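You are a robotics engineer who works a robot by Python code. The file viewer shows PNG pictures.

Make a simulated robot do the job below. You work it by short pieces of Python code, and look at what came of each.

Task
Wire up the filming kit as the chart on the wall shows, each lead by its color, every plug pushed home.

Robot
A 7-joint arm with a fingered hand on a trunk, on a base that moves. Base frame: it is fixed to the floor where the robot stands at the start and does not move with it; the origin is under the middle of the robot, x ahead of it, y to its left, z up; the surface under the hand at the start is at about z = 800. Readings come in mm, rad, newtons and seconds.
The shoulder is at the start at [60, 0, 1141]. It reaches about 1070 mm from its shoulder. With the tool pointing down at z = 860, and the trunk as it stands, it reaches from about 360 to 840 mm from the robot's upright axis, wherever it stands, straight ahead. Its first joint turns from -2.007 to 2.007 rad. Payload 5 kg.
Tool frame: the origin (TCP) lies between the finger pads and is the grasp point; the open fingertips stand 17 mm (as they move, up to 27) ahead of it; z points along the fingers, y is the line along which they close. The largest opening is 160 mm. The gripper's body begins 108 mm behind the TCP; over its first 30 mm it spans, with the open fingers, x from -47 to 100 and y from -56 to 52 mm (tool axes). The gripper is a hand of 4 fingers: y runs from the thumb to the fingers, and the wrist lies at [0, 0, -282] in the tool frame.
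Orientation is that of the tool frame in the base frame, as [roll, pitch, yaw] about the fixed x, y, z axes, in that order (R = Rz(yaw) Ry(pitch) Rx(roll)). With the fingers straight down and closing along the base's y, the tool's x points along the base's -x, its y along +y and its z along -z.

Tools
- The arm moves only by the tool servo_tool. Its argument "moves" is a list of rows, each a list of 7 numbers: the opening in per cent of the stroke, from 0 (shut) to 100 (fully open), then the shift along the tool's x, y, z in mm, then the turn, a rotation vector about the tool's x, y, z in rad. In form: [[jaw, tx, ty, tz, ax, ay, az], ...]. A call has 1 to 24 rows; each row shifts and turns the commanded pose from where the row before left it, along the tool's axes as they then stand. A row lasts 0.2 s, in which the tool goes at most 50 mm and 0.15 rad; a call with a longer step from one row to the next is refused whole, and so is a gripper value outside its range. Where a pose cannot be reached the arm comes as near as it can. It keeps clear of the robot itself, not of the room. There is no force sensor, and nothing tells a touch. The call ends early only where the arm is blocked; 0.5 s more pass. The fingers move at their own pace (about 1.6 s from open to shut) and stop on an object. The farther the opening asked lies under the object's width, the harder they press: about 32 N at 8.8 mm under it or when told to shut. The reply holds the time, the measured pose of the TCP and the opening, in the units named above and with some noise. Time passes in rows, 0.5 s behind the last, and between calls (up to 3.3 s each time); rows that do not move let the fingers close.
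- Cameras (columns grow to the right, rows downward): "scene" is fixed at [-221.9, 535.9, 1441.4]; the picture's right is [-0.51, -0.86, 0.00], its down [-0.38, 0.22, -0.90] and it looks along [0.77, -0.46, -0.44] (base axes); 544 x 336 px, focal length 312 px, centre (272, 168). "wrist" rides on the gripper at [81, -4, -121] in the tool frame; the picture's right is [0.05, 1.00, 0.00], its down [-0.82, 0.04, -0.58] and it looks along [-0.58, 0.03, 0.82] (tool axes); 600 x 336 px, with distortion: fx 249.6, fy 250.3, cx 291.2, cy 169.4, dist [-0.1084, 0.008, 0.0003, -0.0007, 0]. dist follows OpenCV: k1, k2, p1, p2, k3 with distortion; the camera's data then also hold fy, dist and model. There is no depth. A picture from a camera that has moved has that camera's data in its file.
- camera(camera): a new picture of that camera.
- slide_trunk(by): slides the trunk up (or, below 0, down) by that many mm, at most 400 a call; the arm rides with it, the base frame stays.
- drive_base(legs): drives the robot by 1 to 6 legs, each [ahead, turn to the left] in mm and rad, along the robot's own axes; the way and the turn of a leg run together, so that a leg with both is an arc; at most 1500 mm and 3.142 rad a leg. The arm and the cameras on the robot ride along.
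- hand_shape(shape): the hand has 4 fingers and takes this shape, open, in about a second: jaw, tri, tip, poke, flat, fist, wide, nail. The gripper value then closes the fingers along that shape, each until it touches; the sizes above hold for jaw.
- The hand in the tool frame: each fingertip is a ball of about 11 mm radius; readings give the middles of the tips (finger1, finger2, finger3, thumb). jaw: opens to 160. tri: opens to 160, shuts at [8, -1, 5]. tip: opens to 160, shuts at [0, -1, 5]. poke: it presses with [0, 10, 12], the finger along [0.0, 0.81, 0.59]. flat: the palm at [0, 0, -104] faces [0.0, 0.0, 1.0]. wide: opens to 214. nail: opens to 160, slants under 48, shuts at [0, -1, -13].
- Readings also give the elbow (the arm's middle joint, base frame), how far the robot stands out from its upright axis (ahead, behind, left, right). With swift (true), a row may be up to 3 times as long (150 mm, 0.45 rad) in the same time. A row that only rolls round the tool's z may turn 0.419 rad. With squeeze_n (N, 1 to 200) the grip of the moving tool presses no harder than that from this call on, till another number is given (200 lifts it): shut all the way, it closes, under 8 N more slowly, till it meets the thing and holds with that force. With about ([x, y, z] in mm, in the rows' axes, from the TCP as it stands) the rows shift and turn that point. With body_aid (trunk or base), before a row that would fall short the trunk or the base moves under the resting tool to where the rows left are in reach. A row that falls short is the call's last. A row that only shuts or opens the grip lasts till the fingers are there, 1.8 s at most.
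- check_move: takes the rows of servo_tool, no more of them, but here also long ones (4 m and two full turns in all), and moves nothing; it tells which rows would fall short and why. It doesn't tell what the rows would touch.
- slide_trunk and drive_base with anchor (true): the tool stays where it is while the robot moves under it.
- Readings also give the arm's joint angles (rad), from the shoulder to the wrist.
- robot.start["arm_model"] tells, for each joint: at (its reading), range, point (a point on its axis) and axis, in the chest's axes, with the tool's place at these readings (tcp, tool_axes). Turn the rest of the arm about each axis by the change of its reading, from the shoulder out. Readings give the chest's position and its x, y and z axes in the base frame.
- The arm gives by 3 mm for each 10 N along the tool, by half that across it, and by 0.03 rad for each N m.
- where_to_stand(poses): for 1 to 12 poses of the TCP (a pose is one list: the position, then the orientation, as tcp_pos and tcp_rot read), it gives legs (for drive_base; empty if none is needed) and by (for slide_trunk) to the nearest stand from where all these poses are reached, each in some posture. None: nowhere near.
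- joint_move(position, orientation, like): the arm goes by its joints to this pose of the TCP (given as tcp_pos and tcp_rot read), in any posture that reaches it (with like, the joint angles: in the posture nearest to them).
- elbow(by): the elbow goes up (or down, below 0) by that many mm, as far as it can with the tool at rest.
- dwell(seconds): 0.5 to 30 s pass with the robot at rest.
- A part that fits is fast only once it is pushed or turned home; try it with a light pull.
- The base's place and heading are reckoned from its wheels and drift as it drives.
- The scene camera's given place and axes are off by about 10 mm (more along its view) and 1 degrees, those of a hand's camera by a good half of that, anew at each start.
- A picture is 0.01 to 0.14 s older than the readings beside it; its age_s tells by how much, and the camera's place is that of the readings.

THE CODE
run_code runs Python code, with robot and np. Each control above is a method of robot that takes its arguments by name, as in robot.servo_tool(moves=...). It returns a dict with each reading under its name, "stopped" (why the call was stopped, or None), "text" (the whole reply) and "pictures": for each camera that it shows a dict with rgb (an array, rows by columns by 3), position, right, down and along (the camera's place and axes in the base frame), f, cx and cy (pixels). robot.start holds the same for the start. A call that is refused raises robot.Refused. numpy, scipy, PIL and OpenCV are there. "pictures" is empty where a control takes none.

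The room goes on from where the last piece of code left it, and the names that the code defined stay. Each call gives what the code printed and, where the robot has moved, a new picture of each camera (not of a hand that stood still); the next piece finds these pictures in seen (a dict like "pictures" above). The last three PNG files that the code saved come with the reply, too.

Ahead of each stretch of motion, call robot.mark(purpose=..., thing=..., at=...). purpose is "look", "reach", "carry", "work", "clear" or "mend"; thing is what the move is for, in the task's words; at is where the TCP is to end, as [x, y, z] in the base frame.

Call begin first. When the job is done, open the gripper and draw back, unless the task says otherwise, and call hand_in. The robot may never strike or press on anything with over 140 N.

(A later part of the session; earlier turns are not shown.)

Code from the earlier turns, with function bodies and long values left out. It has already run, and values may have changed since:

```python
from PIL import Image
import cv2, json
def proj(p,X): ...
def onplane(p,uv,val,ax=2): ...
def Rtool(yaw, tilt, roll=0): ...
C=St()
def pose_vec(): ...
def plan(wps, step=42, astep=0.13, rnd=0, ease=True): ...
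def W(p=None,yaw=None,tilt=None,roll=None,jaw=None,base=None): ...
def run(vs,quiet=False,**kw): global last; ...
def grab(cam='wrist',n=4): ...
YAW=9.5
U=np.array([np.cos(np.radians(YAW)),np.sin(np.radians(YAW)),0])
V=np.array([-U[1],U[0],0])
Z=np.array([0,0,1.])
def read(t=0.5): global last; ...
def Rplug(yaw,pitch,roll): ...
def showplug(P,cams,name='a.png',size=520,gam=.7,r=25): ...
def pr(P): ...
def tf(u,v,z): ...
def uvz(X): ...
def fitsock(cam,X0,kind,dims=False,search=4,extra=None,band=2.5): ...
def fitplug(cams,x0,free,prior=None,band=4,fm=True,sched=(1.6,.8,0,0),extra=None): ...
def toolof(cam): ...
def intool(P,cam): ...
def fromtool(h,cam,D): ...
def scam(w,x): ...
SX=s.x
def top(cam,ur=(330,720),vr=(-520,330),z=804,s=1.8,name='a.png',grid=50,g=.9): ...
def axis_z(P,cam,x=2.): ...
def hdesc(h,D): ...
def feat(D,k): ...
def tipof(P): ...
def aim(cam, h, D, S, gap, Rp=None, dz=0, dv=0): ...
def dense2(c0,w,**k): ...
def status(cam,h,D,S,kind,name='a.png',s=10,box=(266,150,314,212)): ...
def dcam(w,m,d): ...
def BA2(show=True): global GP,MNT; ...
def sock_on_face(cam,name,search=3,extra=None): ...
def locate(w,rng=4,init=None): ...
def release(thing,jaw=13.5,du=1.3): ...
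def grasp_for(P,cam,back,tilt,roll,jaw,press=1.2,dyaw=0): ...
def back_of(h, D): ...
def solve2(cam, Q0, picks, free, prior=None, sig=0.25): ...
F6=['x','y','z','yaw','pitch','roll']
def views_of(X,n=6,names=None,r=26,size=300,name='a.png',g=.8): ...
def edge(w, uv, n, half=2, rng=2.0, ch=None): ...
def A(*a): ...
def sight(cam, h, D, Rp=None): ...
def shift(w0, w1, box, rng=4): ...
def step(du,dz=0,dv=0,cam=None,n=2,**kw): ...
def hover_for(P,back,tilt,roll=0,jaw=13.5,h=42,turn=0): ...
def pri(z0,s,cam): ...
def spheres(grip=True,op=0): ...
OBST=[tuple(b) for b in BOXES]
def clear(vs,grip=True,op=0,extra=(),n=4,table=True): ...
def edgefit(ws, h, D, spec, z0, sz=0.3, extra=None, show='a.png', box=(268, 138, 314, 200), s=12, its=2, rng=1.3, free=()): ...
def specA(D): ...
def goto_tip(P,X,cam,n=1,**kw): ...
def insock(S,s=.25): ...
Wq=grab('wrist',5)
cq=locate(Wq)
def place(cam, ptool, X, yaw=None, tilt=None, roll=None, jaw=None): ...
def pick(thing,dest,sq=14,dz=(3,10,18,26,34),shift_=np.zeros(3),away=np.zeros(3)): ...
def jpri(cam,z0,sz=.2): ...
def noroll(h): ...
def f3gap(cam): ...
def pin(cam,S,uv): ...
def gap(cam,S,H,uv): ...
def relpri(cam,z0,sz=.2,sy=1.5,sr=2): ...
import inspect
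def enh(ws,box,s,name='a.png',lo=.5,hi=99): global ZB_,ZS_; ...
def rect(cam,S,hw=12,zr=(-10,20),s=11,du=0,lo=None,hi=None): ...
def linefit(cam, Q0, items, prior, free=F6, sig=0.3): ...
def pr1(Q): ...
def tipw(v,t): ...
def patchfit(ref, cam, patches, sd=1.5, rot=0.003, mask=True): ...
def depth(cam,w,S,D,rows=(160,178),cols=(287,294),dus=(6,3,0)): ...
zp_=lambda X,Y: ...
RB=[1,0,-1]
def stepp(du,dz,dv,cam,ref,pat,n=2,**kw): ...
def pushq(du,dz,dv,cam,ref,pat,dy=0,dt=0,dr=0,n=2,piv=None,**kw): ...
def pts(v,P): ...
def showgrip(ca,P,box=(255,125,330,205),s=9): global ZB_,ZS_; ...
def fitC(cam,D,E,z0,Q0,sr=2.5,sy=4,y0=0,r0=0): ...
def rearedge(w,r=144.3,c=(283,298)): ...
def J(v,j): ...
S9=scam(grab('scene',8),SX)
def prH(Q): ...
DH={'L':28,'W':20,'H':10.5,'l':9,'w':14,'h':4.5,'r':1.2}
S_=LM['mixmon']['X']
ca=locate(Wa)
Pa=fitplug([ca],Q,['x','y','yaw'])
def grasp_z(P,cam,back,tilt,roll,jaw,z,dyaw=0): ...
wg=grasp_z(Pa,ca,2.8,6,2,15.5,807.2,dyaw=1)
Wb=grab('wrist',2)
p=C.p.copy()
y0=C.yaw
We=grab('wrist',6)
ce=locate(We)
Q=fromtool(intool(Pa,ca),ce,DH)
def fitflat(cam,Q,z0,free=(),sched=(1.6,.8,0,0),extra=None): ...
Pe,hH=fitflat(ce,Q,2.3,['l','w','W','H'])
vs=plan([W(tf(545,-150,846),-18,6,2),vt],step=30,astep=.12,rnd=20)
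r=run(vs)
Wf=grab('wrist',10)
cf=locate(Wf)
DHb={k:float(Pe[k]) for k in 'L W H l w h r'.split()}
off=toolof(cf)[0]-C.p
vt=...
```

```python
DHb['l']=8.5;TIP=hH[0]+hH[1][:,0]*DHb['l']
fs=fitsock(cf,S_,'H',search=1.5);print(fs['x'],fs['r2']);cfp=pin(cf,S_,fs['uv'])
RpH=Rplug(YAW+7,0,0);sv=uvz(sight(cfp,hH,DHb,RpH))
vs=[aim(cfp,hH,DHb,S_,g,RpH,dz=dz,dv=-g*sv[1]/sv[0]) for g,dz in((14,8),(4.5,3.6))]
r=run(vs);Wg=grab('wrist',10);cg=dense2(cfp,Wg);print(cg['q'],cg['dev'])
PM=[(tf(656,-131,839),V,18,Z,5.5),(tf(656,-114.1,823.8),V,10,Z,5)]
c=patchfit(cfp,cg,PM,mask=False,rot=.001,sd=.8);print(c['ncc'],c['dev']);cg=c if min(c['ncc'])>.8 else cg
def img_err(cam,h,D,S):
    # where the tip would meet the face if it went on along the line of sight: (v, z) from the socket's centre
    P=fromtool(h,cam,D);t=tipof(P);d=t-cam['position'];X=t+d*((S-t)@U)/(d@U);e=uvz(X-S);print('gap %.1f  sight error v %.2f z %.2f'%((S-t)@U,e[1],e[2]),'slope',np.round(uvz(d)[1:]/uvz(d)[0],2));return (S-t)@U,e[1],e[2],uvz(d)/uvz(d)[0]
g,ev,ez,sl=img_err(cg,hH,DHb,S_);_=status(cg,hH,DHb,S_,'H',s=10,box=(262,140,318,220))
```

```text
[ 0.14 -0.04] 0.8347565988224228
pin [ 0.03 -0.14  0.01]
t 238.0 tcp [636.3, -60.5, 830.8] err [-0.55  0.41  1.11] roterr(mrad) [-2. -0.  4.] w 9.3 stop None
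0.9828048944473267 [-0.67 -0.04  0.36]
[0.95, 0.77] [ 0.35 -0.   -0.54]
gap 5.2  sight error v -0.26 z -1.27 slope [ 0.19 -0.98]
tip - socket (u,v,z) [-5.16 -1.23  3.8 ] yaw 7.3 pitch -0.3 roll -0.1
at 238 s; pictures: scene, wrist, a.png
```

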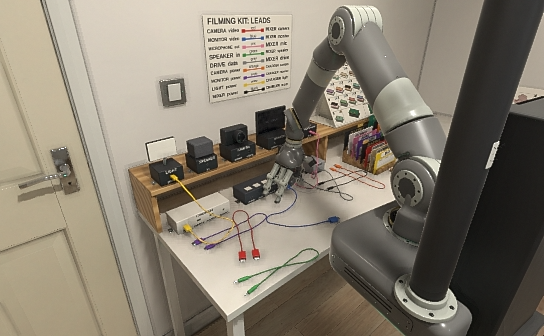

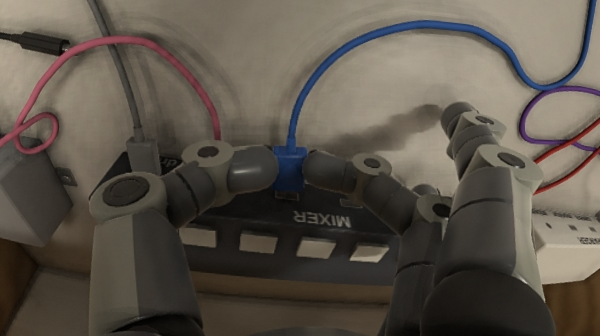

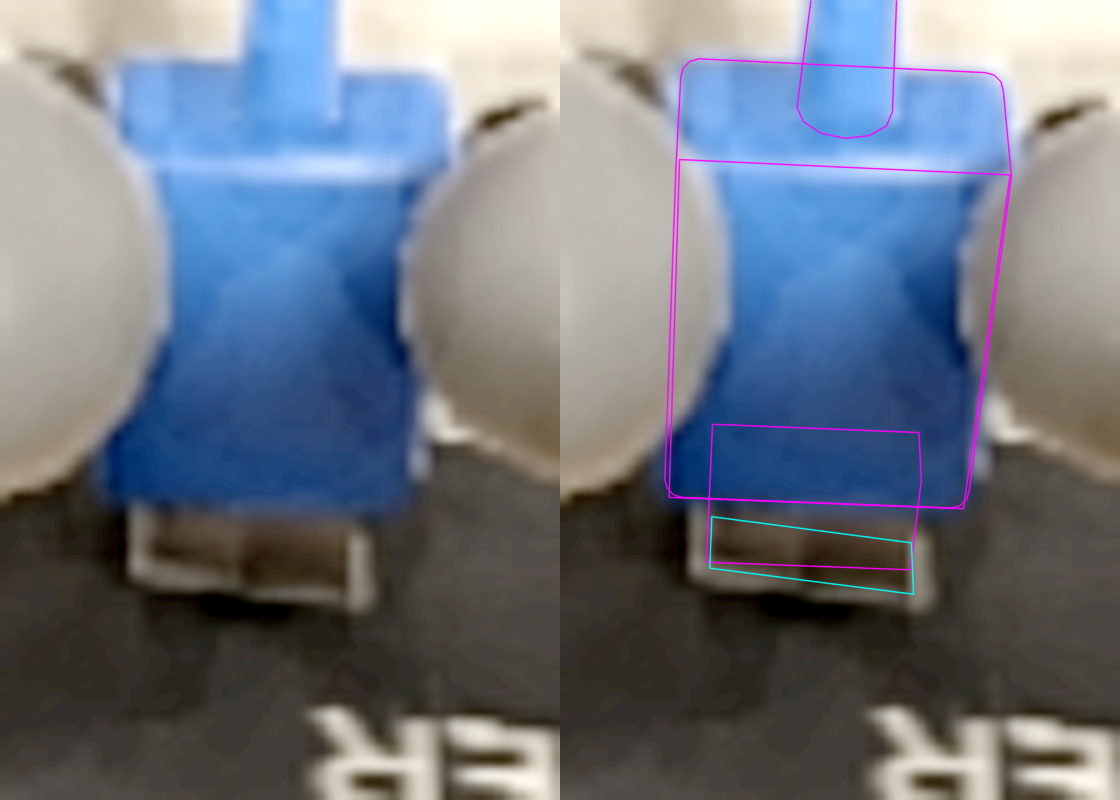

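```python
robot.mark(purpose='work',thing='blue lead, HDMI plug into MIXER monitor',at=list((C.p+U*12-Z*3).round()))
Wh,ch=pushq(4.3,-2.9,1.1,cg,cfp,None,n=1,squeeze_n=200)
g,ev,ez,sl=img_err(ch,hH,DHb,S_);_=status(ch,hH,DHb,S_,'H',s=10,box=(262,140,318,220))
def pedges(w,pts=((284,146,0,1),(296,147,0,1),(279,189.5,0,1),(296,190.2,0,1),(272.3,186,1,0),(302.7,186,1,0)),ch=(-1,0,1)): return [round(float(edge(w,(x,y),(a,b),2,2.2,list(ch))[b]),2) for x,y,a,b in pts]
print(pedges(Wg),pedges(Wh))
```

```text
q 0.57 dev [-1.03  0.01  0.85] drot [ 0.95 -1.11  1.32] w 7.8 [[31.3, 94.9, 3.3], [-0.5, 15.1, -10.8], [-30.3, 94.4, 3.7], [0.1, -20.6, -12.1]]
pivot moved [ 3.27  1.15 -2.01] f3 (array([638.5, -66.7, 830.5]), np.float64(6.4)) off [-1.44 -0.23  1.43] rep [-0.6  1.4 -0.3]
gap 1.9  sight error v 0.28 z -0.06 slope [ 0.19 -0.98]
tip - socket (u,v,z) [-1.89 -0.08  1.79] yaw 7.4 pitch -0.2 roll -0.1
[145.5, 146.35, 189.9, 190.9, 271.2, 303.1] [145.2, 146.2, 189.65, 190.75, 271.35, 302.9]
at 239 s; pictures: scene, wrist, a.png
```

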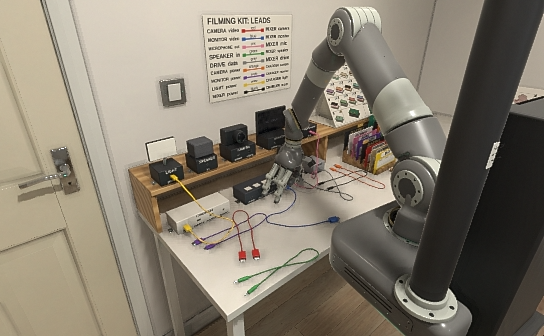

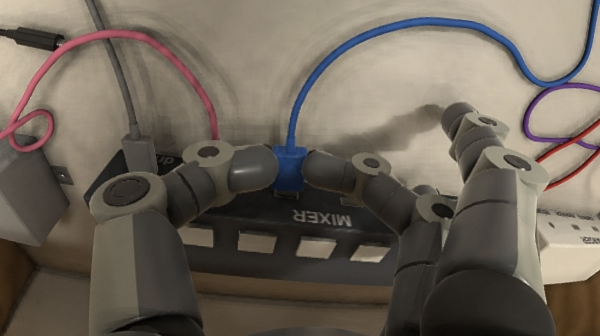

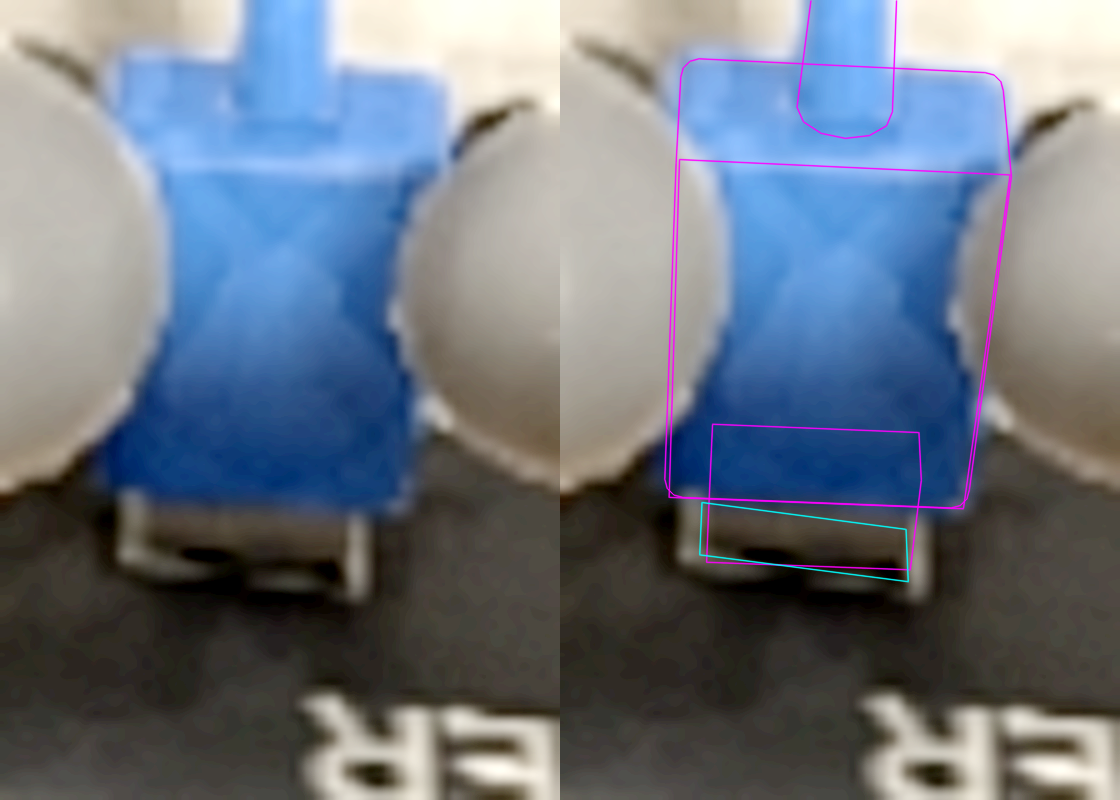

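```python
Wi,ci=pushq(5.0,-.2,0,ch,cfp,None,n=3)
g,ev,ez,sl=img_err(ci,hH,DHb,S_);_=status(ci,hH,DHb,S_,'H',s=10,box=(262,140,318,220));print(pedges(Wi));depth(ci,Wi,S_,DHb,rows=(184,200),cols=(284,291),dus=(8.5,4,0))
```

```text
q 0.48 dev [-4.01 -0.45  0.38] drot [ 3.94 -0.39  0.89] w 7.3 [[31.3, 94.9, 3.3], [-0.5, 15.1, -10.8], [-30.3, 94.4, 3.7], [0.9, -20.9, -11.3]]
pivot moved [ 0.99 -0.41  0.2 ] f3 (array([639.4, -67.1, 831.1]), np.float64(5.5)) off [-5.45 -0.69  1.81] rep [-4.9  0.2  1.1]
gap 0.9  sight error v -0.31 z 1.12 slope [ 0.2  -0.98]
tip - socket (u,v,z) [-0.89 -0.49  1.99] yaw 7.5 pitch -0.1 roll 0.2
[145.0, 145.95, 189.65, 190.8, 271.2, 303.75]
8.5 [289.31 189.57] [298.69 156.01]
4 [287.99 194.3 ] [297.02 161.97]
0 [286.85 198.37] [295.6  167.08]
rows from 184 [22. 21. 21. 21. 21. 21. 21. 22. 21. 18. 15. 13. 14. 12. 11. 13.]
at 240 s; pictures: scene, wrist, a.png
```

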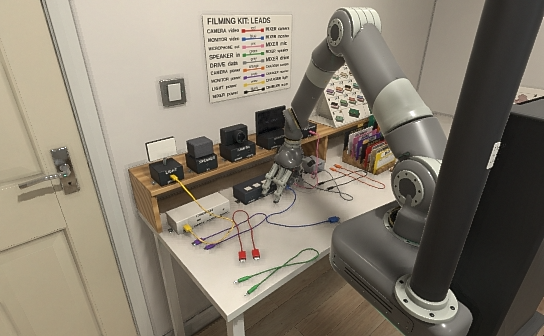

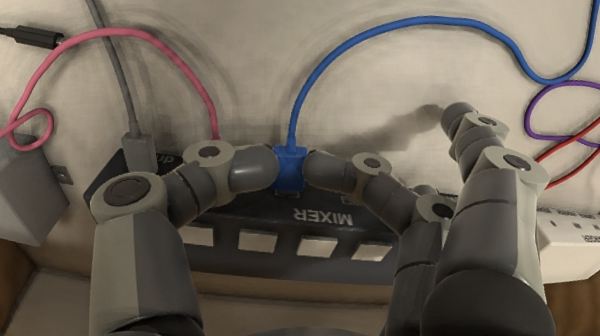

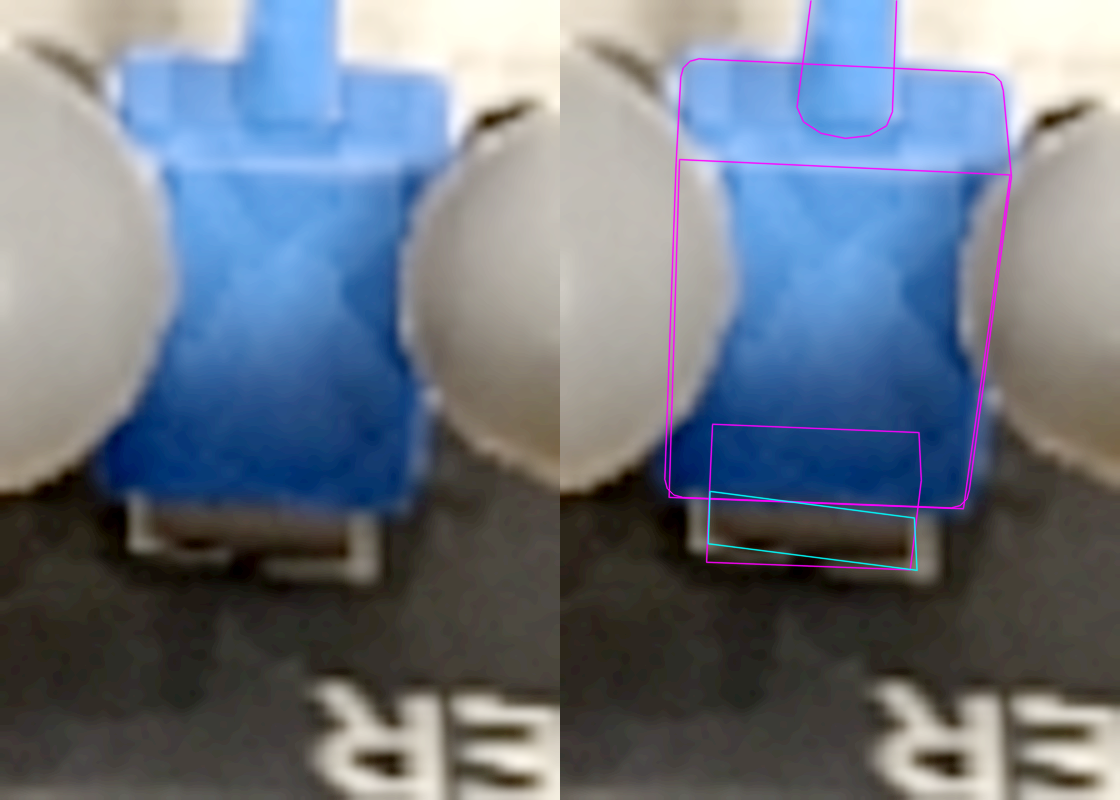

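```python
Wj,cj=pushq(2.8,-.3,0.2,ci,cfp,None,n=3,dy=-1.6)
g,ev,ez,sl=img_err(cj,hH,DHb,S_);_=status(cj,hH,DHb,S_,'H',s=10,box=(262,136,318,216));print(pedges(Wj));depth(cj,Wj,S_,DHb,rows=(184,200),cols=(284,291),dus=(8.5,4,0))
```

```text
q 0.56 dev [-0.49 -0.38  0.35] drot [-0.57  4.51 -1.55] w 7.5 [[31.3, 94.9, 3.3], [-0.5, 15.1, -10.8], [-30.3, 94.4, 3.7], [0.9, -20.9, -11.3]]
pivot moved [ 2.29 -0.08 -0.1 ] f3 (array([644.5, -66.8, 831. ]), np.float64(0.4)) off [-5.96 -0.91  2.15] rep [-4.6 -0.   1.9]
gap -1.4  sight error v -0.80 z 3.26 slope [ 0.16 -0.98]
tip - socket (u,v,z) [ 1.4  -0.57  1.89] yaw 5.8 pitch -0.4 roll 0.2
[144.9, 145.65, 189.5, 190.35, 271.4, 303.9]
8.5 [289.68 187.09] [297.79 152.53]
4 [288.54 191.95] [296.35 158.67]
0 [287.56 196.14] [295.12 163.93]
rows from 184 [22. 21. 20. 20. 19. 18. 19. 20. 17. 11.  8.  5.  6.  8.  9. 11.]
at 241 s; pictures: scene, wrist, a.png
```

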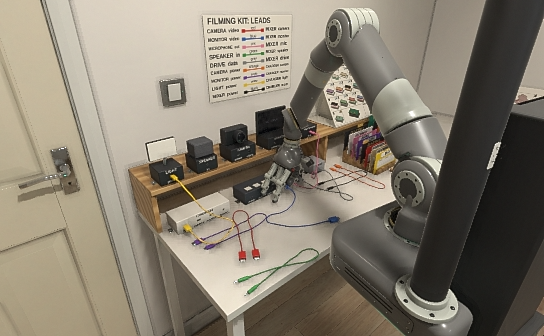

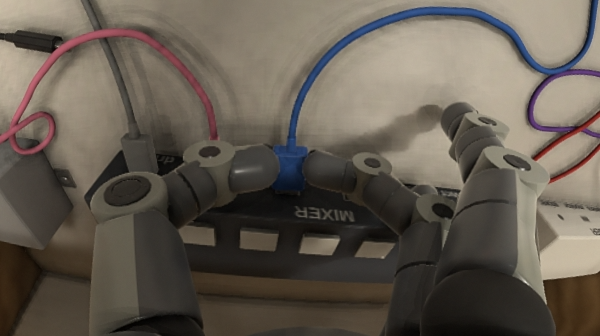

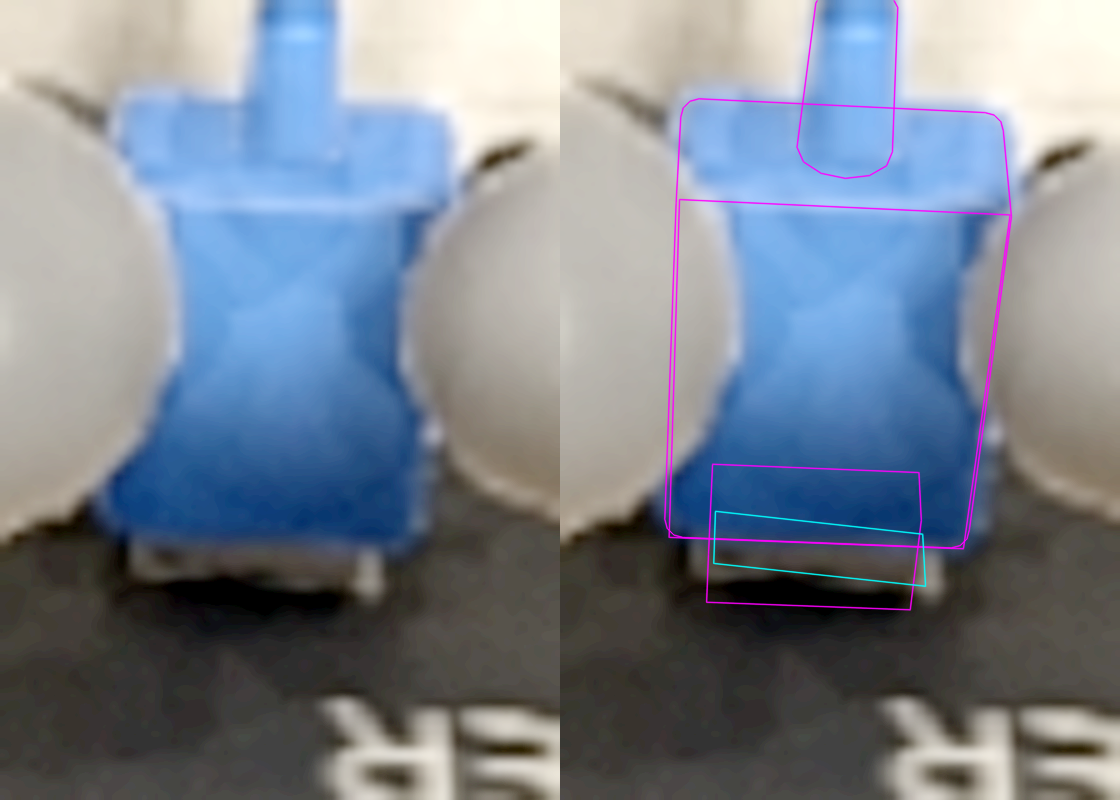

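```python
def rear_pose(cam,P,xr,zr,yaw,tilt,roll,jaw):
    # commanded pose with the plug's rear face centre at tool (-xr, -1.7, z) such that the relief's axis crosses x=-2 at zr
    rear=P['pos']-P['R'][:,0]*P['L'];v=W(None,yaw,tilt,roll,jaw);R=Rtool(*v[3:6]);a=R.T@P['R'][:,0];t=(-xr+2)/a[0]
    pt=np.array([-2,-1.7,zr])+a*t;v[:3]=rear-R@pt;return v
v0=pose_vec();v0[:3]+=-U*5+Z*1.0
OFF0=U*-.5+V*-.3+Z*.8
Pj=fromtool(hH,cj,DHb);sv=sight(cj,hH,DHb,Pj['R']);Pj['pos']=Pj['pos']+sv*(Pj['pos'][2]-S_[2])/-sv[2];print('front - socket',uvz(Pj['pos']-S_))
vr=rear_pose(cj,Pj,9.8,-2.2,YAW+5,8.5,1.2,13);vr[:3]-=OFF0;print(np.round(uvz(v0[:3]),1),np.round(uvz(vr[:3]),1))
robot.mark(purpose='work',thing='blue lead, HDMI plug into MIXER monitor',at=list(vr[:3].round()))
r=run([v0,J(v0,13),J(v0,13)],quiet=True);print(r['gripper_width'],r['fingertips'])
v1=(J(v0,13)+vr)/2;v1[2]=v0[2]-.5;v2=vr.copy();v2[2]=(v0[2]+vr[2])/2
r=run([v1,v2,vr]);Wk=grab('wrist',8);ck=dense2(cj,Wk);c=patchfit(cfp,ck,PM[:1],mask=False,rot=.001,sd=.8);print(ck['q'],c['ncc'],c['dev']);ck=c if c['ncc'][0]>.85 else ck
Pk=fitplug([ck],dict(Pj,x=Pj['pos'][0],y=Pj['pos'][1],z=Pj['pos'][2]),F6,prior=lambda q:insock(S_,.3)(dict(q,pos=pr(q)[0],R=pr(q)[1])));print(uvz(Pk['pos']-S_),Pk['yaw']-YAW,Pk['pitch'],Pk['roll'],Pk['sd'],'axis_z',axis_z(Pk,ck,-2));showgrip(ck,Pk,box=(250,130,335,230),s=7)
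```

```text
front - socket [-5.08 -1.09  0.  ]
[ 625.1 -163.   827.3] [ 614.  -164.7  820.8]
21.0 [[29.9, 122.3, -12.4], [0.6, 21.5, -12.7], [-29.6, 125.4, -14.9], [-0.9, -22.6, -15.2]]
t 243.2 tcp [634.3, -61.1, 821.2] err [1.56 0.01 0.38] roterr(mrad) [-2. -0. -3.] w 21.0 stop None
1.1578516960144043 [0.96] [ 0.21 -0.09  0.16]
[-6.81 -0.75  0.23] 4.561002738974196 -1.6840433445593042 1.1500695322805603 {'x': 0.35, 'y': 0.15, 'z': 0.27, 'yaw': 0.28, 'pitch': 0.42, 'roll': 0.59} axis_z -2.9231144514387015
front [-35.68   0.28   3.05] tip [-44.05   0.21   4.53] rel yaw -0.4 pitch -10.1 roll -0.2
rear [-8.21  0.48 -1.82]
at 243 s; pictures: scene, wrist, a.png
```

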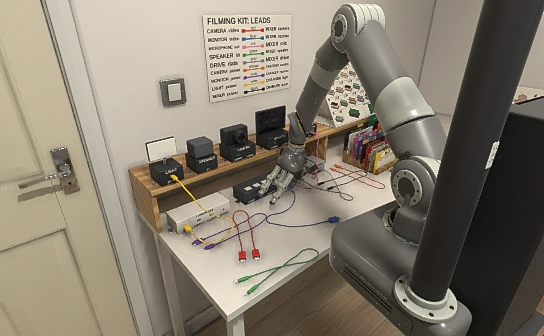

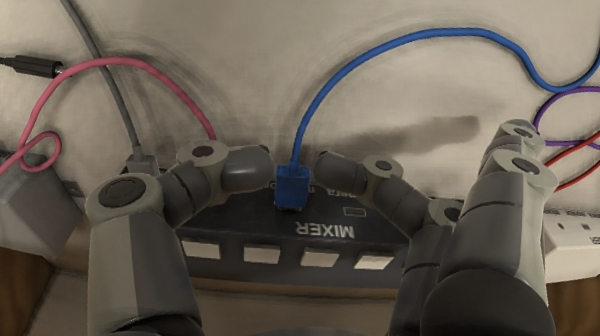

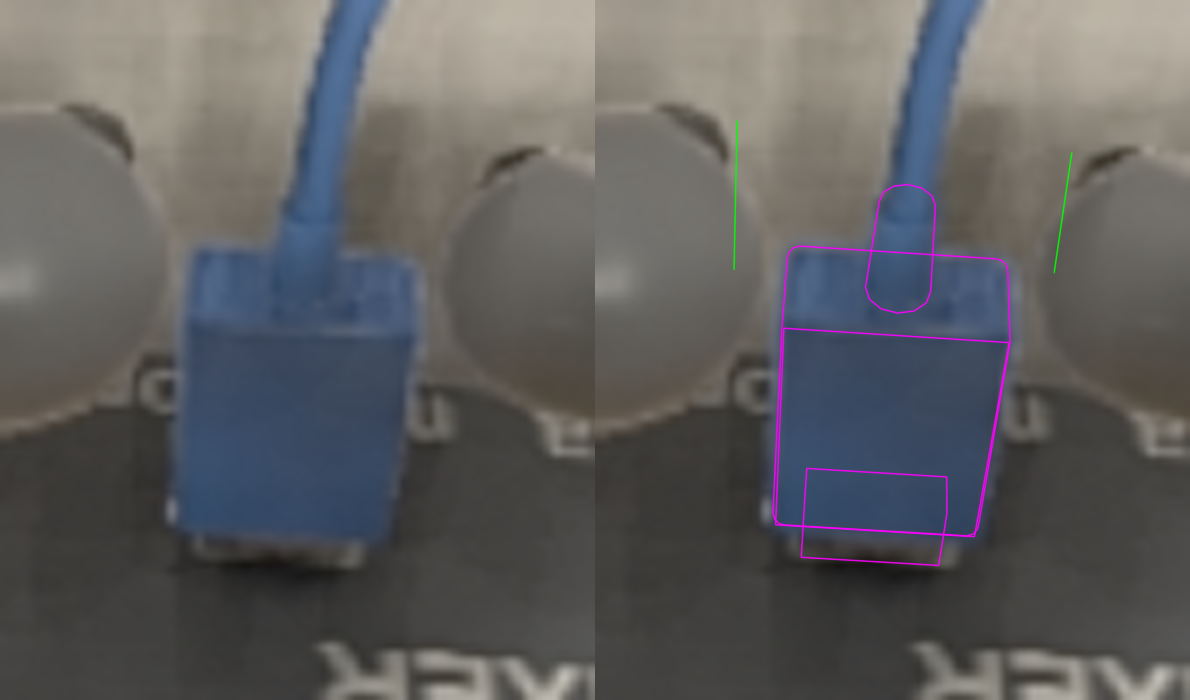

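```python
p=C.p-U*1.0+V*1.9+Z*.2
r=run([W(p,YAW+5.5),W(p,YAW+5.5,jaw=0),W(p,YAW+5.5,jaw=0)],quiet=True,squeeze_n=14);print('closed',r['gripper_width'],r['fingertips'])
Wl=grab('wrist',3);TIP=np.array([-44,-1.7,4.5])
Wm,cm=pushq(9,0,1.2,ck,cfp,PM[:1],n=4)
def flush(cam,w,S,D,col=287,rng=3,ch=(-1,0,1),cols=(-4,4)):
    o=[]
    for dv in cols:
        uv=proj(cam,S+Z*(D['H']/2-.35)-U*.35+V*dv);e=edge(w,uv-[0,1],(0,1),1.5,rng,list(ch));X=onplane(cam,e,S[2]+D['H']/2-.35);o.append(round(float(-(X-S)@U-.35),2))
    print('body to face',o);return o
DHb.update(W=20.2,L=28.5,H=11.1);flush(cm,Wm,S_,DHb);enh([Wk,Wl,Wm],(255,140,325,225),7)
```

```text
closed 0.0 [[29.5, 114.2, -6.2], [-0.1, 5.4, -13.6], [-29.6, 117.4, -9.6], [0.4, -11.1, -15.1]]
q 0.54 dev [-5.   -0.49 -0.74] drot [ 1.29  1.33 -5.02] w 0.0 [[29.6, 102.0, 2.0], [-0.1, 5.4, -13.6], [-30.3, 93.9, 3.7], [0.4, -11.1, -15.1]]
patch [0.95] [ 0.11  0.01 -0.04]
pivot moved [ 3.12  2.78 -0.63] f3 (array([638.7, -67.1, 824.3]), np.float64(6.2)) off [-5.28 -1.74  0.25] rep [-6.8 -2.2  0.1]
body to face [3.13, 3.83]
at 247 s; pictures: scene, wrist, a.png
```

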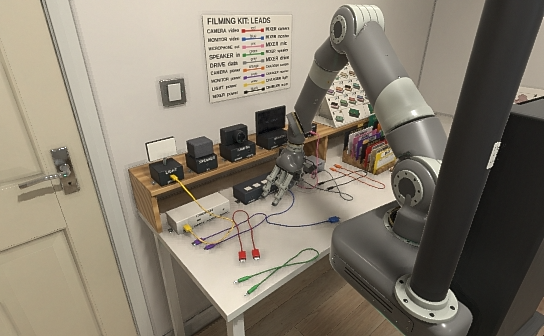

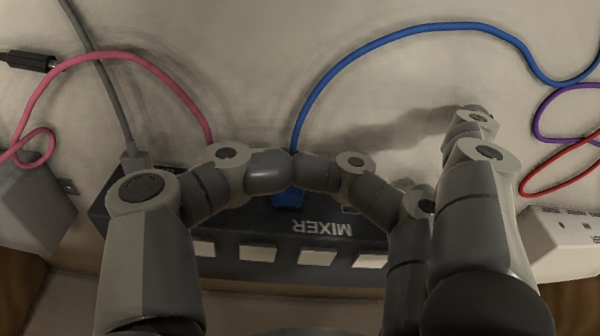

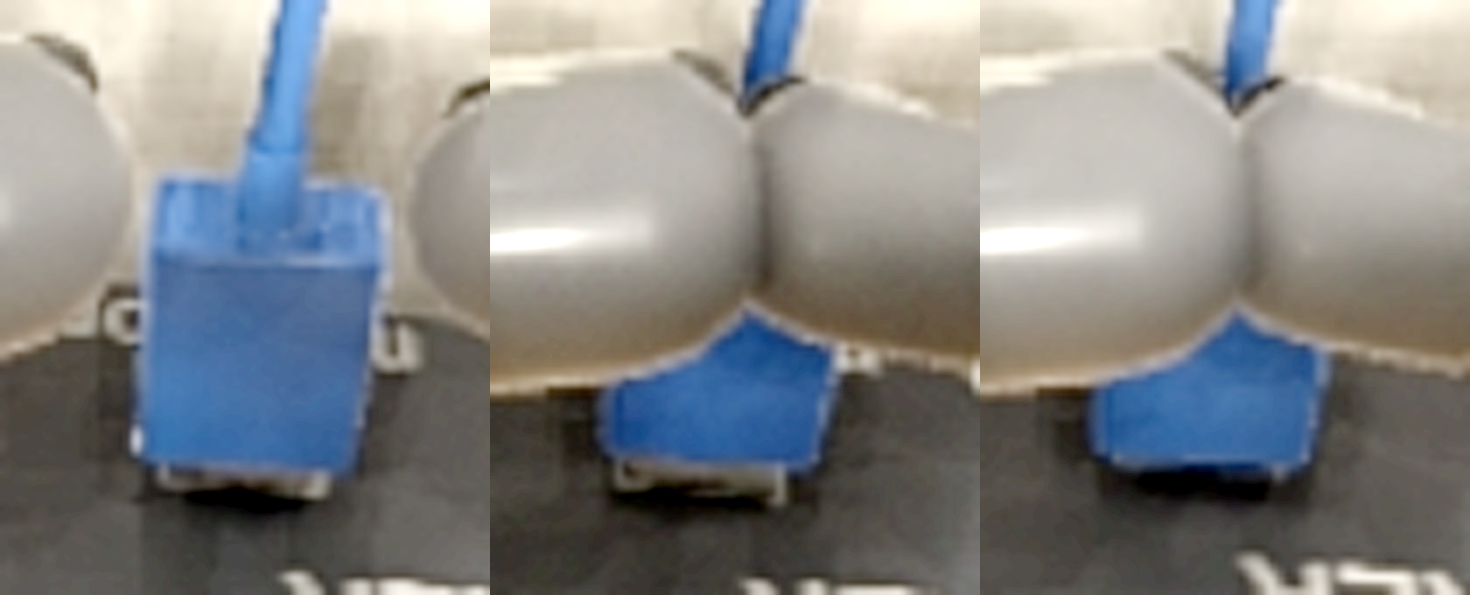

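```python
Wn,cn=pushq(4.8,0,0.2,cm,cfp,PM[:1],n=3);flush(cn,Wn,S_,DHb);enh([Wm,Wn],(255,140,325,225),8)
```

```text
q 0.53 dev [-4.47 -1.44  0.65] drot [ 4.05 -2.53  1.73] w 0.0 [[29.8, 102.1, 3.5], [-0.1, 5.4, -13.6], [-30.0, 95.8, 5.9], [0.4, -11.1, -15.1]]
patch [0.95] [0.26 0.03 0.03]
pivot moved [ 0.58 -1.15  0.8 ] f3 (array([638.9, -66.3, 823.2]), np.float64(6.0)) off [-9.49 -3.15  0.93] rep [-8.2 -2.7 -0.4]
body to face [2.13, 2.78]
at 248 s; pictures: scene, wrist, a.png
```

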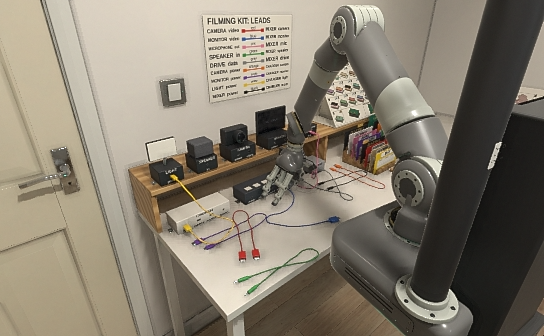

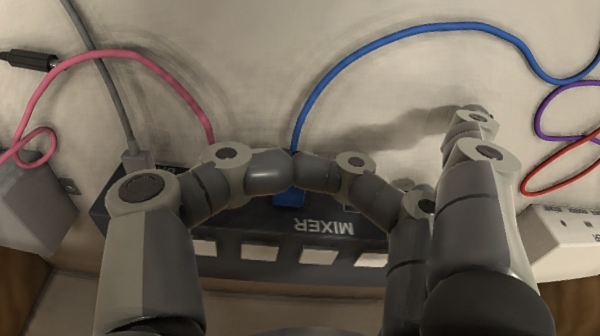

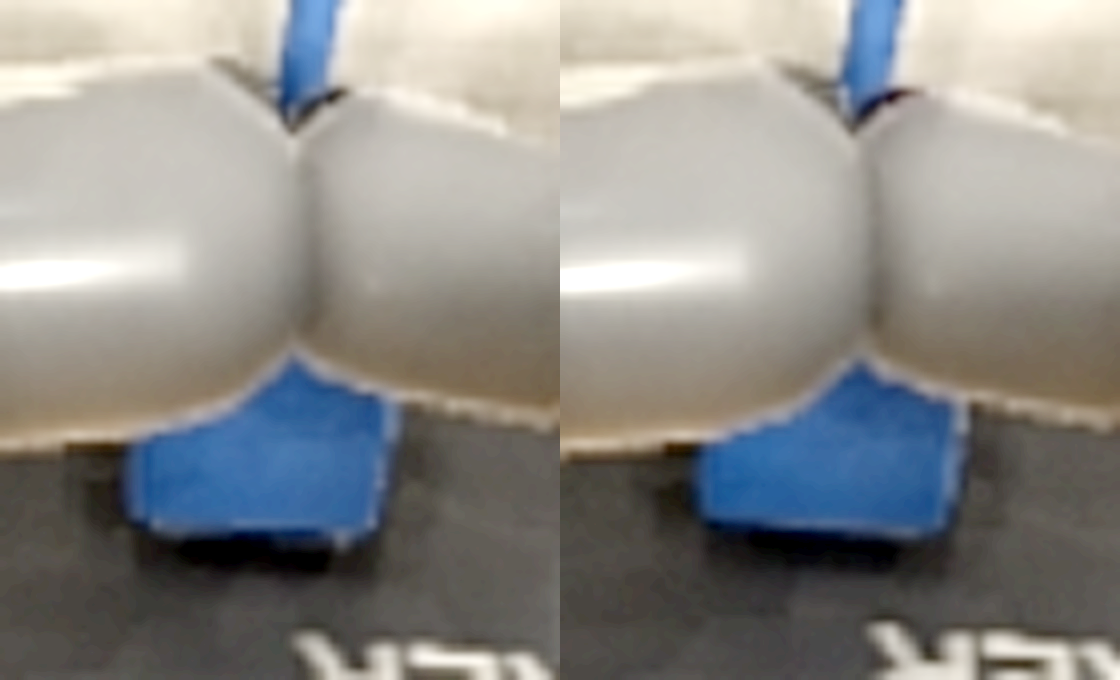

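```python
Wn=grab('wrist',10);cn['rgb']=Wn['rgb']
def frontview(cs,S,D,name='a.png',hw=16,ur=(-14,6),s=22):
    ims=[]
    for cam in cs:
        vs=np.arange(hw,-hw,-1/s);us=np.arange(ur[1],ur[0],-1/s);X=S+Z*(D['H']/2-.35)+vs[None,:,None]*V+us[:,None,None]*U
        uv=proj(cam,X.reshape(-1,3)).reshape(len(us),len(vs),2).astype(np.float32);im=cv2.remap(cam['rgb'].astype(np.float32),uv[...,0],uv[...,1],cv2.INTER_CUBIC)
        g=np.log(np.maximum(im,0)+10);a,b=np.percentile(g,[.5,99]);im=np.clip((g-a)/(b-a)*255,0,255).astype(np.uint8).copy()
        for u in range(ur[0],ur[1],2): y=int((ur[1]-u)*s);cv2.line(im,(0,y),(8 if u else 40,y),(0,255,255),1)
        cv2.line(im,(len(vs)-40,int(ur[1]*s)),(len(vs),int(ur[1]*s)),(0,255,255),1)
        for v in(-D['W']/2,0,D['W']/2): x=int((hw-v)*s);cv2.line(im,(x,0),(x,25),(0,255,255),1)
        ims.append(im)
    Image.fromarray(np.vstack([np.hstack(ims[:2]),np.hstack(ims[2:])]) if len(ims)==4 else np.hstack(ims)).save(name)
frontview([cj,ck,cm,cn],S_,DHb)
for c in(cj,ck,cm,cn): print(np.round(onplane(c,proj(c,S_+Z*3.65),S_[2]+5.2)@U-S_@U,2),flush(c,c,S_,DHb,cols=(-7,0,7)))
pt,Rt=toolof(cn);print(uvz(pt),[np.round(uvz(pt+Rt@np.array(f)),1) for f in last['fingertips']]);clear([W(pt)],n=6)
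enh([Wn],(100,100,300,230),6,'b.png')
```

```text
body to face [4.16, 4.18, 4.2]
-1.58 [4.16, 4.18, 4.2]
body to face [4.88, 4.9, 4.92]
-2.01 [4.88, 4.9, 4.92]
body to face [3.13, 3.56, 4.05]
-1.97 [3.13, 3.56, 4.05]
body to face [2.18, 2.45, 2.99]
-1.96 [2.18, 2.45, 2.99]
[ 617.28 -164.55  821.95] [array([579.1, -65.3, 817. ]), array([ 614.9, -159.7,  835.6]), array([638.9, -66.3, 823.2]), array([ 615.7, -176.3,  836.5])]
clearance: [(-0.1, 'thk1', 'box12', 'row', 0.0), (3.0, 'f1', 'box9', 'row', 0.0), (6.3, 'f3', 'box0', 'row', 0.0), (7.5, 'f3k1', 'box0', 'row', 0.0), (10.1, 'th', 'box12', 'row', 0.0), (11.8, 'f3', 'box9', 'row', 0.0)]
at 248 s; pictures: a.png, b.png
```

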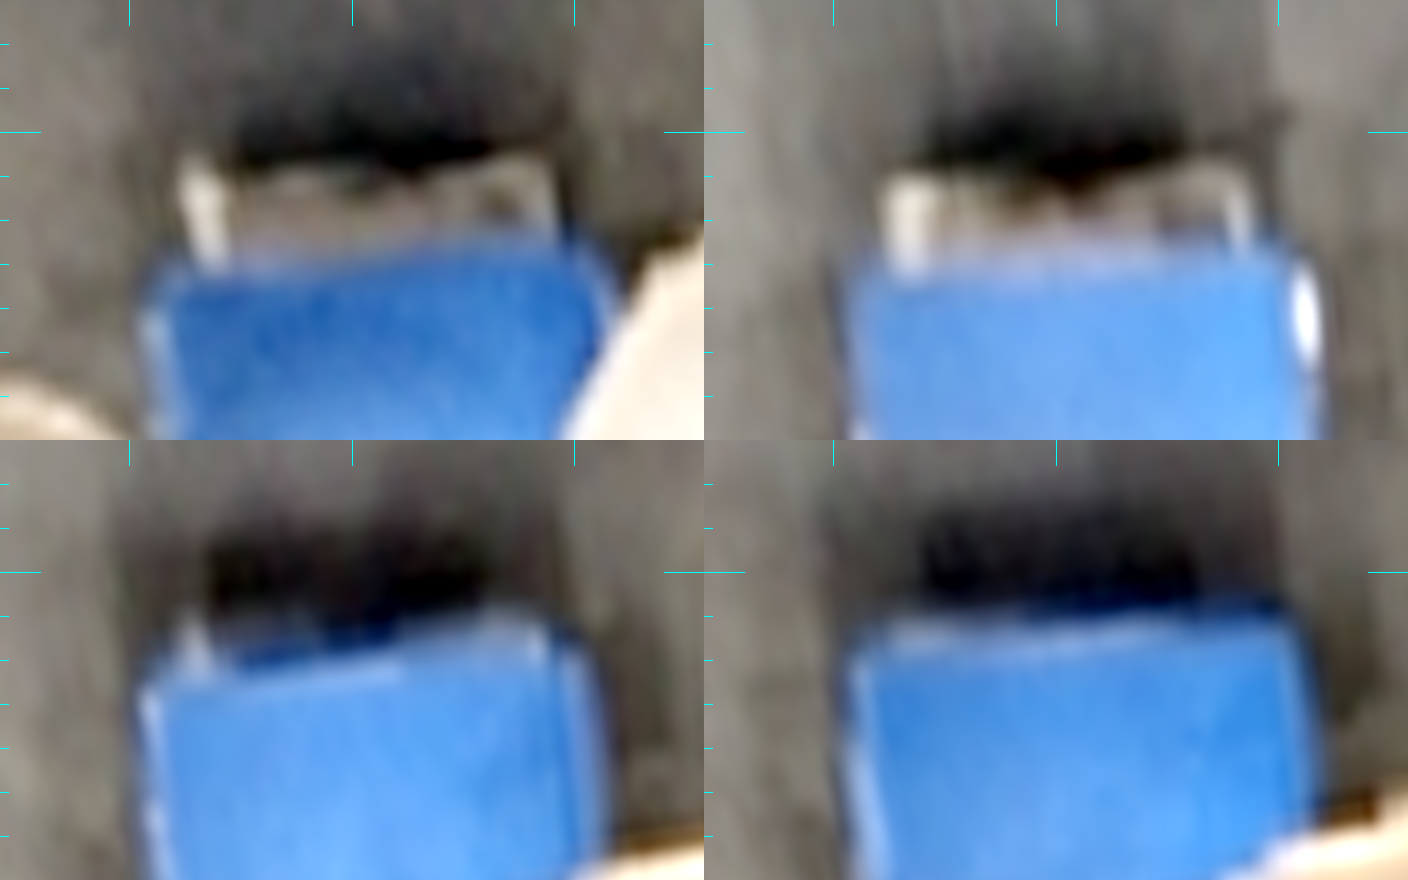

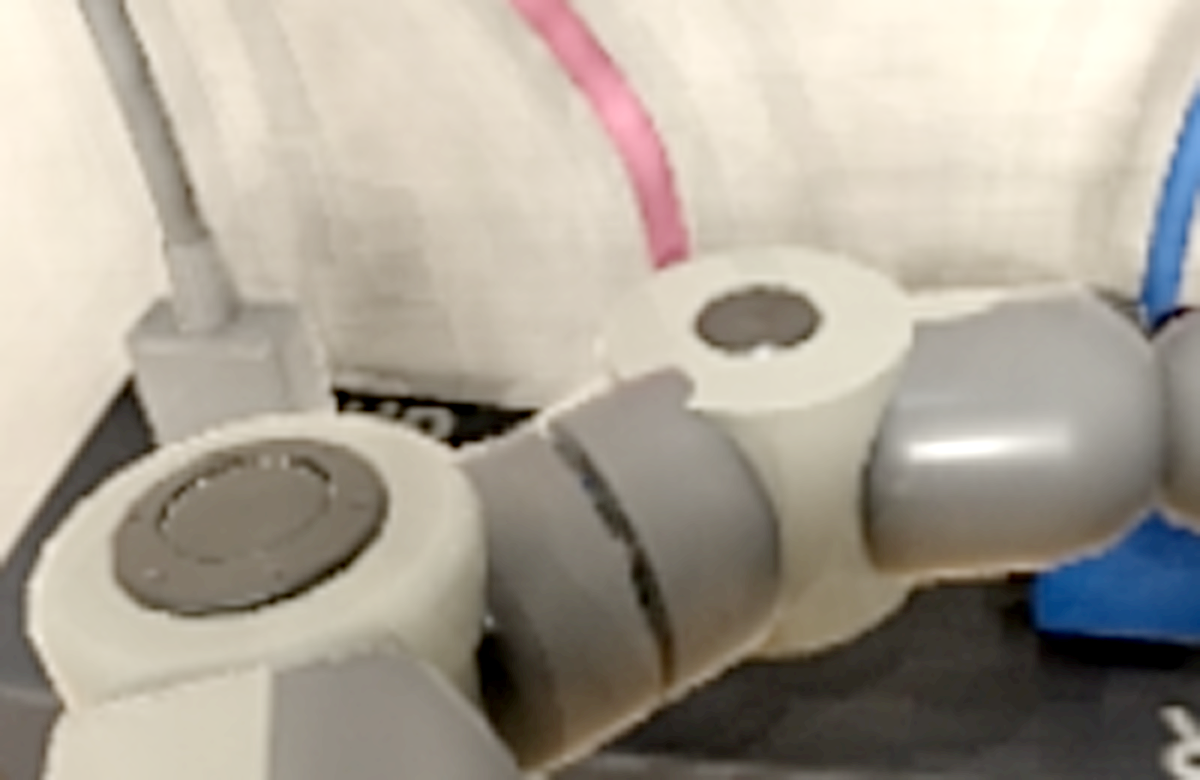

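```python
Wo,co=pushq(0,3.0,0.3,cn,cfp,PM[:1],n=3,dy=-1.6,piv=np.array([-7,-1.7,0]));flush(co,Wo,S_,DHb,cols=(-7,0,7));frontview([cn,co],S_,DHb)
```

```text
q 0.52 dev [ 0.75  0.09 -0.14] drot [-0.05  3.08  4.62] w 0.0 [[29.8, 102.1, 3.5], [-0.1, 5.4, -13.6], [-30.0, 95.8, 5.9], [0.4, -11.1, -15.1]]
patch [0.96] [ 0.11  0.   -0.17]
pivot moved [0.78 0.69 2.66] f3 (array([642. , -66. , 825.8]), np.float64(2.9)) off [-8.72 -2.79  0.62] rep [-8.  -1.5  0.4]
body to face [0.84, 0.79, 1.22]
at 249 s; pictures: scene, wrist, a.png
```

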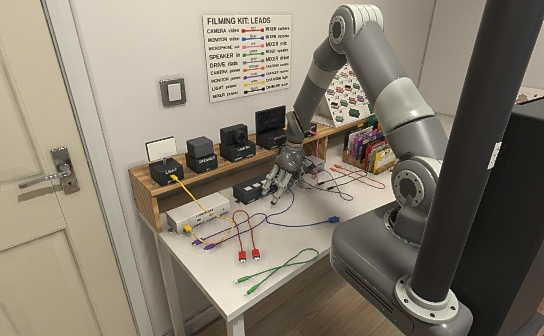

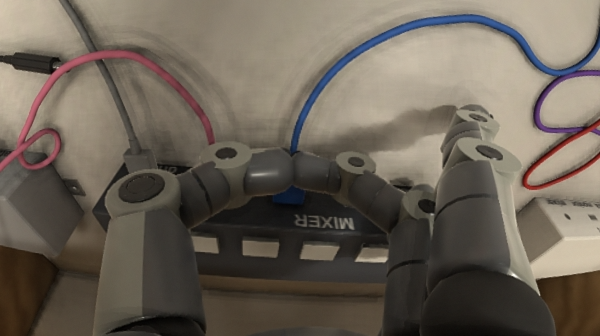

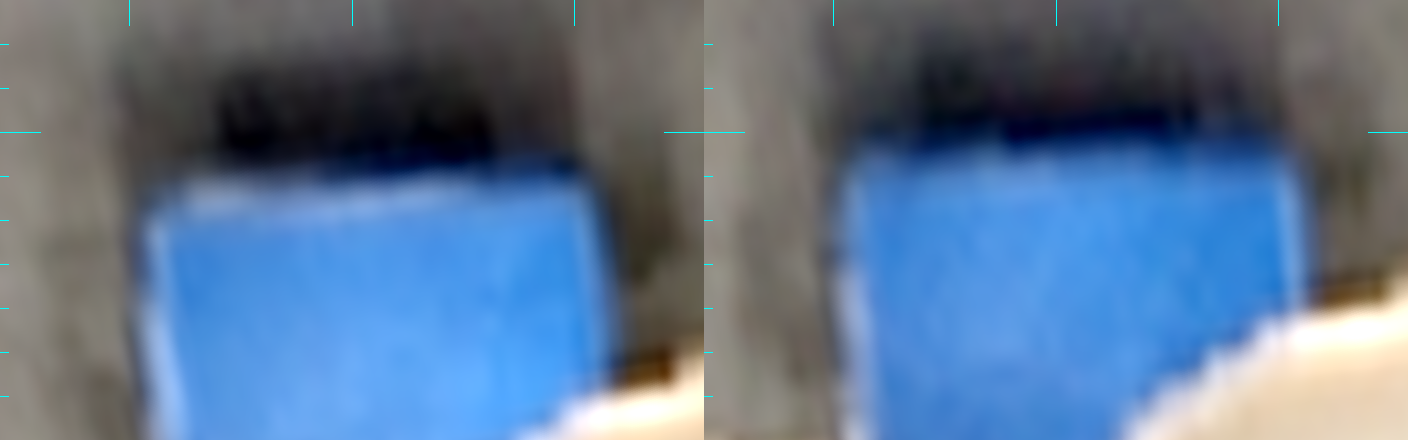

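```python
Wp,cp=pushq(0.8,1.4,0.3,co,cfp,PM[:1],n=2,piv=np.array([-7,-1.7,0]));flush(cp,Wp,S_,DHb,cols=(-7,0,7));frontview([co,cp],S_,DHb)
```

```text
q 0.40 dev [-0.72  0.17 -0.52] drot [-0.34 -0.21 -1.88] w 0.0 [[29.8, 102.1, 3.5], [-0.1, 5.4, -13.6], [-30.0, 95.8, 5.9], [0.4, -11.1, -15.1]]
patch [0.96] [ 0.19  0.12 -0.15]
pivot moved [0.26 0.58 0.73] f3 (array([642.5, -65.5, 826.5]), np.float64(2.4)) off [-9.26 -2.5  -0.05] rep [-7.4 -1.  -0.3]
body to face [0.26, 0.53, 0.63]
at 249 s; pictures: scene, wrist, a.png
```

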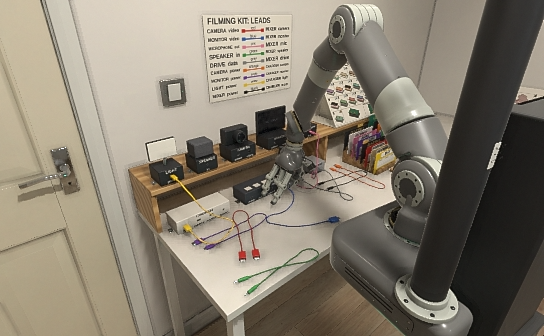

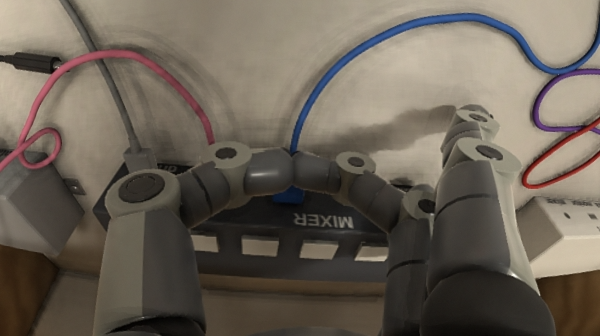

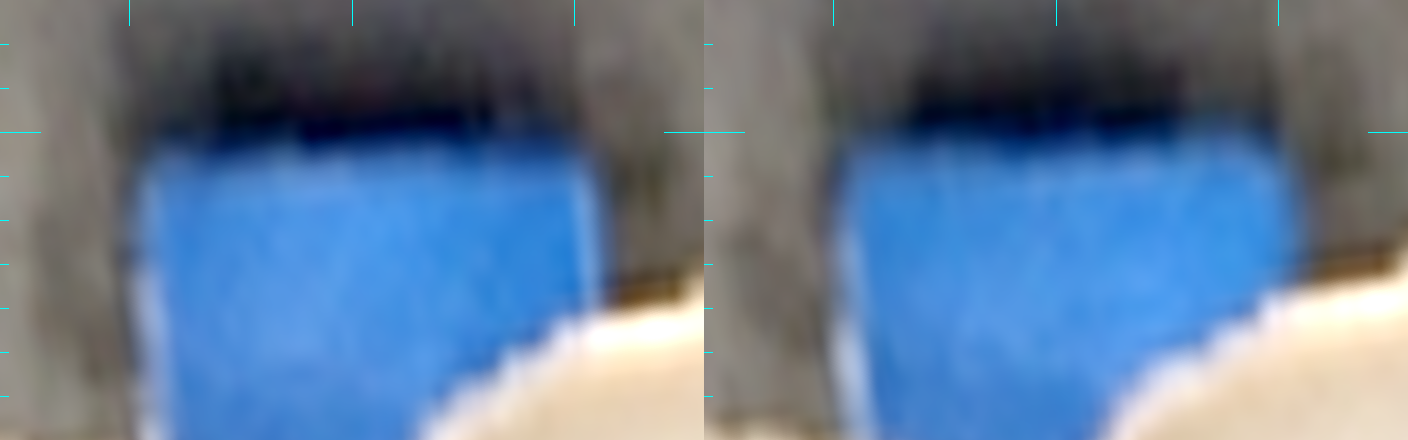

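```python
OBST.append((618,656,-172,-152,818,829.5))
p=C.p-U*9.5-V*2
vend=W(tf(545,-120,885),YAW-15,4,0,15)
robot.mark(purpose='clear',thing='blue lead',at=list(vend[:3].round()))
vs=[W(C.p-U*5-V*1),W(p),W(p-U*5+Z*4,jaw=4),W(p-U*16+Z*18,jaw=10),W(tf(578,-152,866),YAW-3,6,0,15),vend]
r=run(vs,squeeze_n=200);Wq=grab('wrist',8);cq=locate(Wq);print(cq['n'],r['joint angles'])
c=patchfit(cfp,cq,[(tf(656,-131,839),V,18,Z,5.5)],mask=True,rot=.001) if False else cq
frontview([cq],S_,DHb,ur=(-34,8),s=12)
S9=scam(grab('scene',8),SX);top(S9,ur=(310,700),vr=(-330,320),s=2.2,z=805,name='t.png')
```

```text
Traceback (most recent call last):
  File "code244", line 6, in <module>
    r=run(vs,squeeze_n=200);Wq=grab('wrist',8);cq=locate(Wq);print(cq['n'],r['joint angles'])
  File "code5", line 47, in run
    ch=vs[i:i+24]; r=robot.servo_tool(moves=mkrows(ch),**kw); setC(ch[-1]); last=r
                     ~~~~~~~~~~~~~~~~^^^^^^^^^^^^^^^^^^^^^^^
Refused: row 6 steps farther than a row can; nothing moved
at 249 s; pictures: scene, wrist
```

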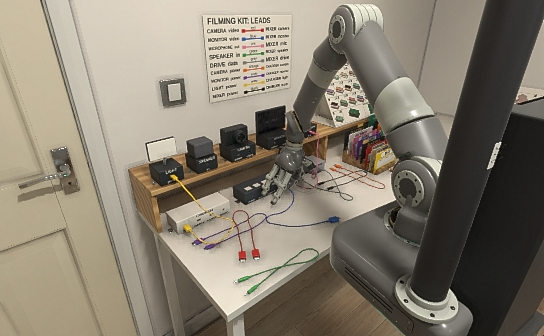

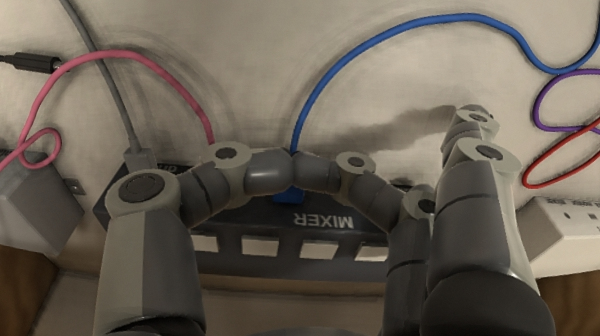

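```python
S9=scam(grab('scene',8),SX);top(S9,ur=(310,700),vr=(-330,320),s=2.2,z=805,name='t.png');print(last['joint angles'])
import re
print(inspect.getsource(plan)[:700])
```

```text
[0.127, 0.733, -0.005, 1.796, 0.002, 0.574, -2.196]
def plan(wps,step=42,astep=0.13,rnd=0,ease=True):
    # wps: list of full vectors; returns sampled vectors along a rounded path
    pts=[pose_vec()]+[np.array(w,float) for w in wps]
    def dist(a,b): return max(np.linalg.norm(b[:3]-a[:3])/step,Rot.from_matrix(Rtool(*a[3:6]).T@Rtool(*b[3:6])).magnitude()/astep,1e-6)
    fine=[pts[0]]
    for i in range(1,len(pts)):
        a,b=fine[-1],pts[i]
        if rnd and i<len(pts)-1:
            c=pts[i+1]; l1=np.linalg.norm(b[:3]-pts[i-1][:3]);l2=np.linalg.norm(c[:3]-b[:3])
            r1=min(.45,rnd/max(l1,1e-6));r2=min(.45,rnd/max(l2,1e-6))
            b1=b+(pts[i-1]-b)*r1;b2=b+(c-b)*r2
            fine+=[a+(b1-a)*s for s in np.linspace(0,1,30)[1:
at 249 s; pictures: t.png
```

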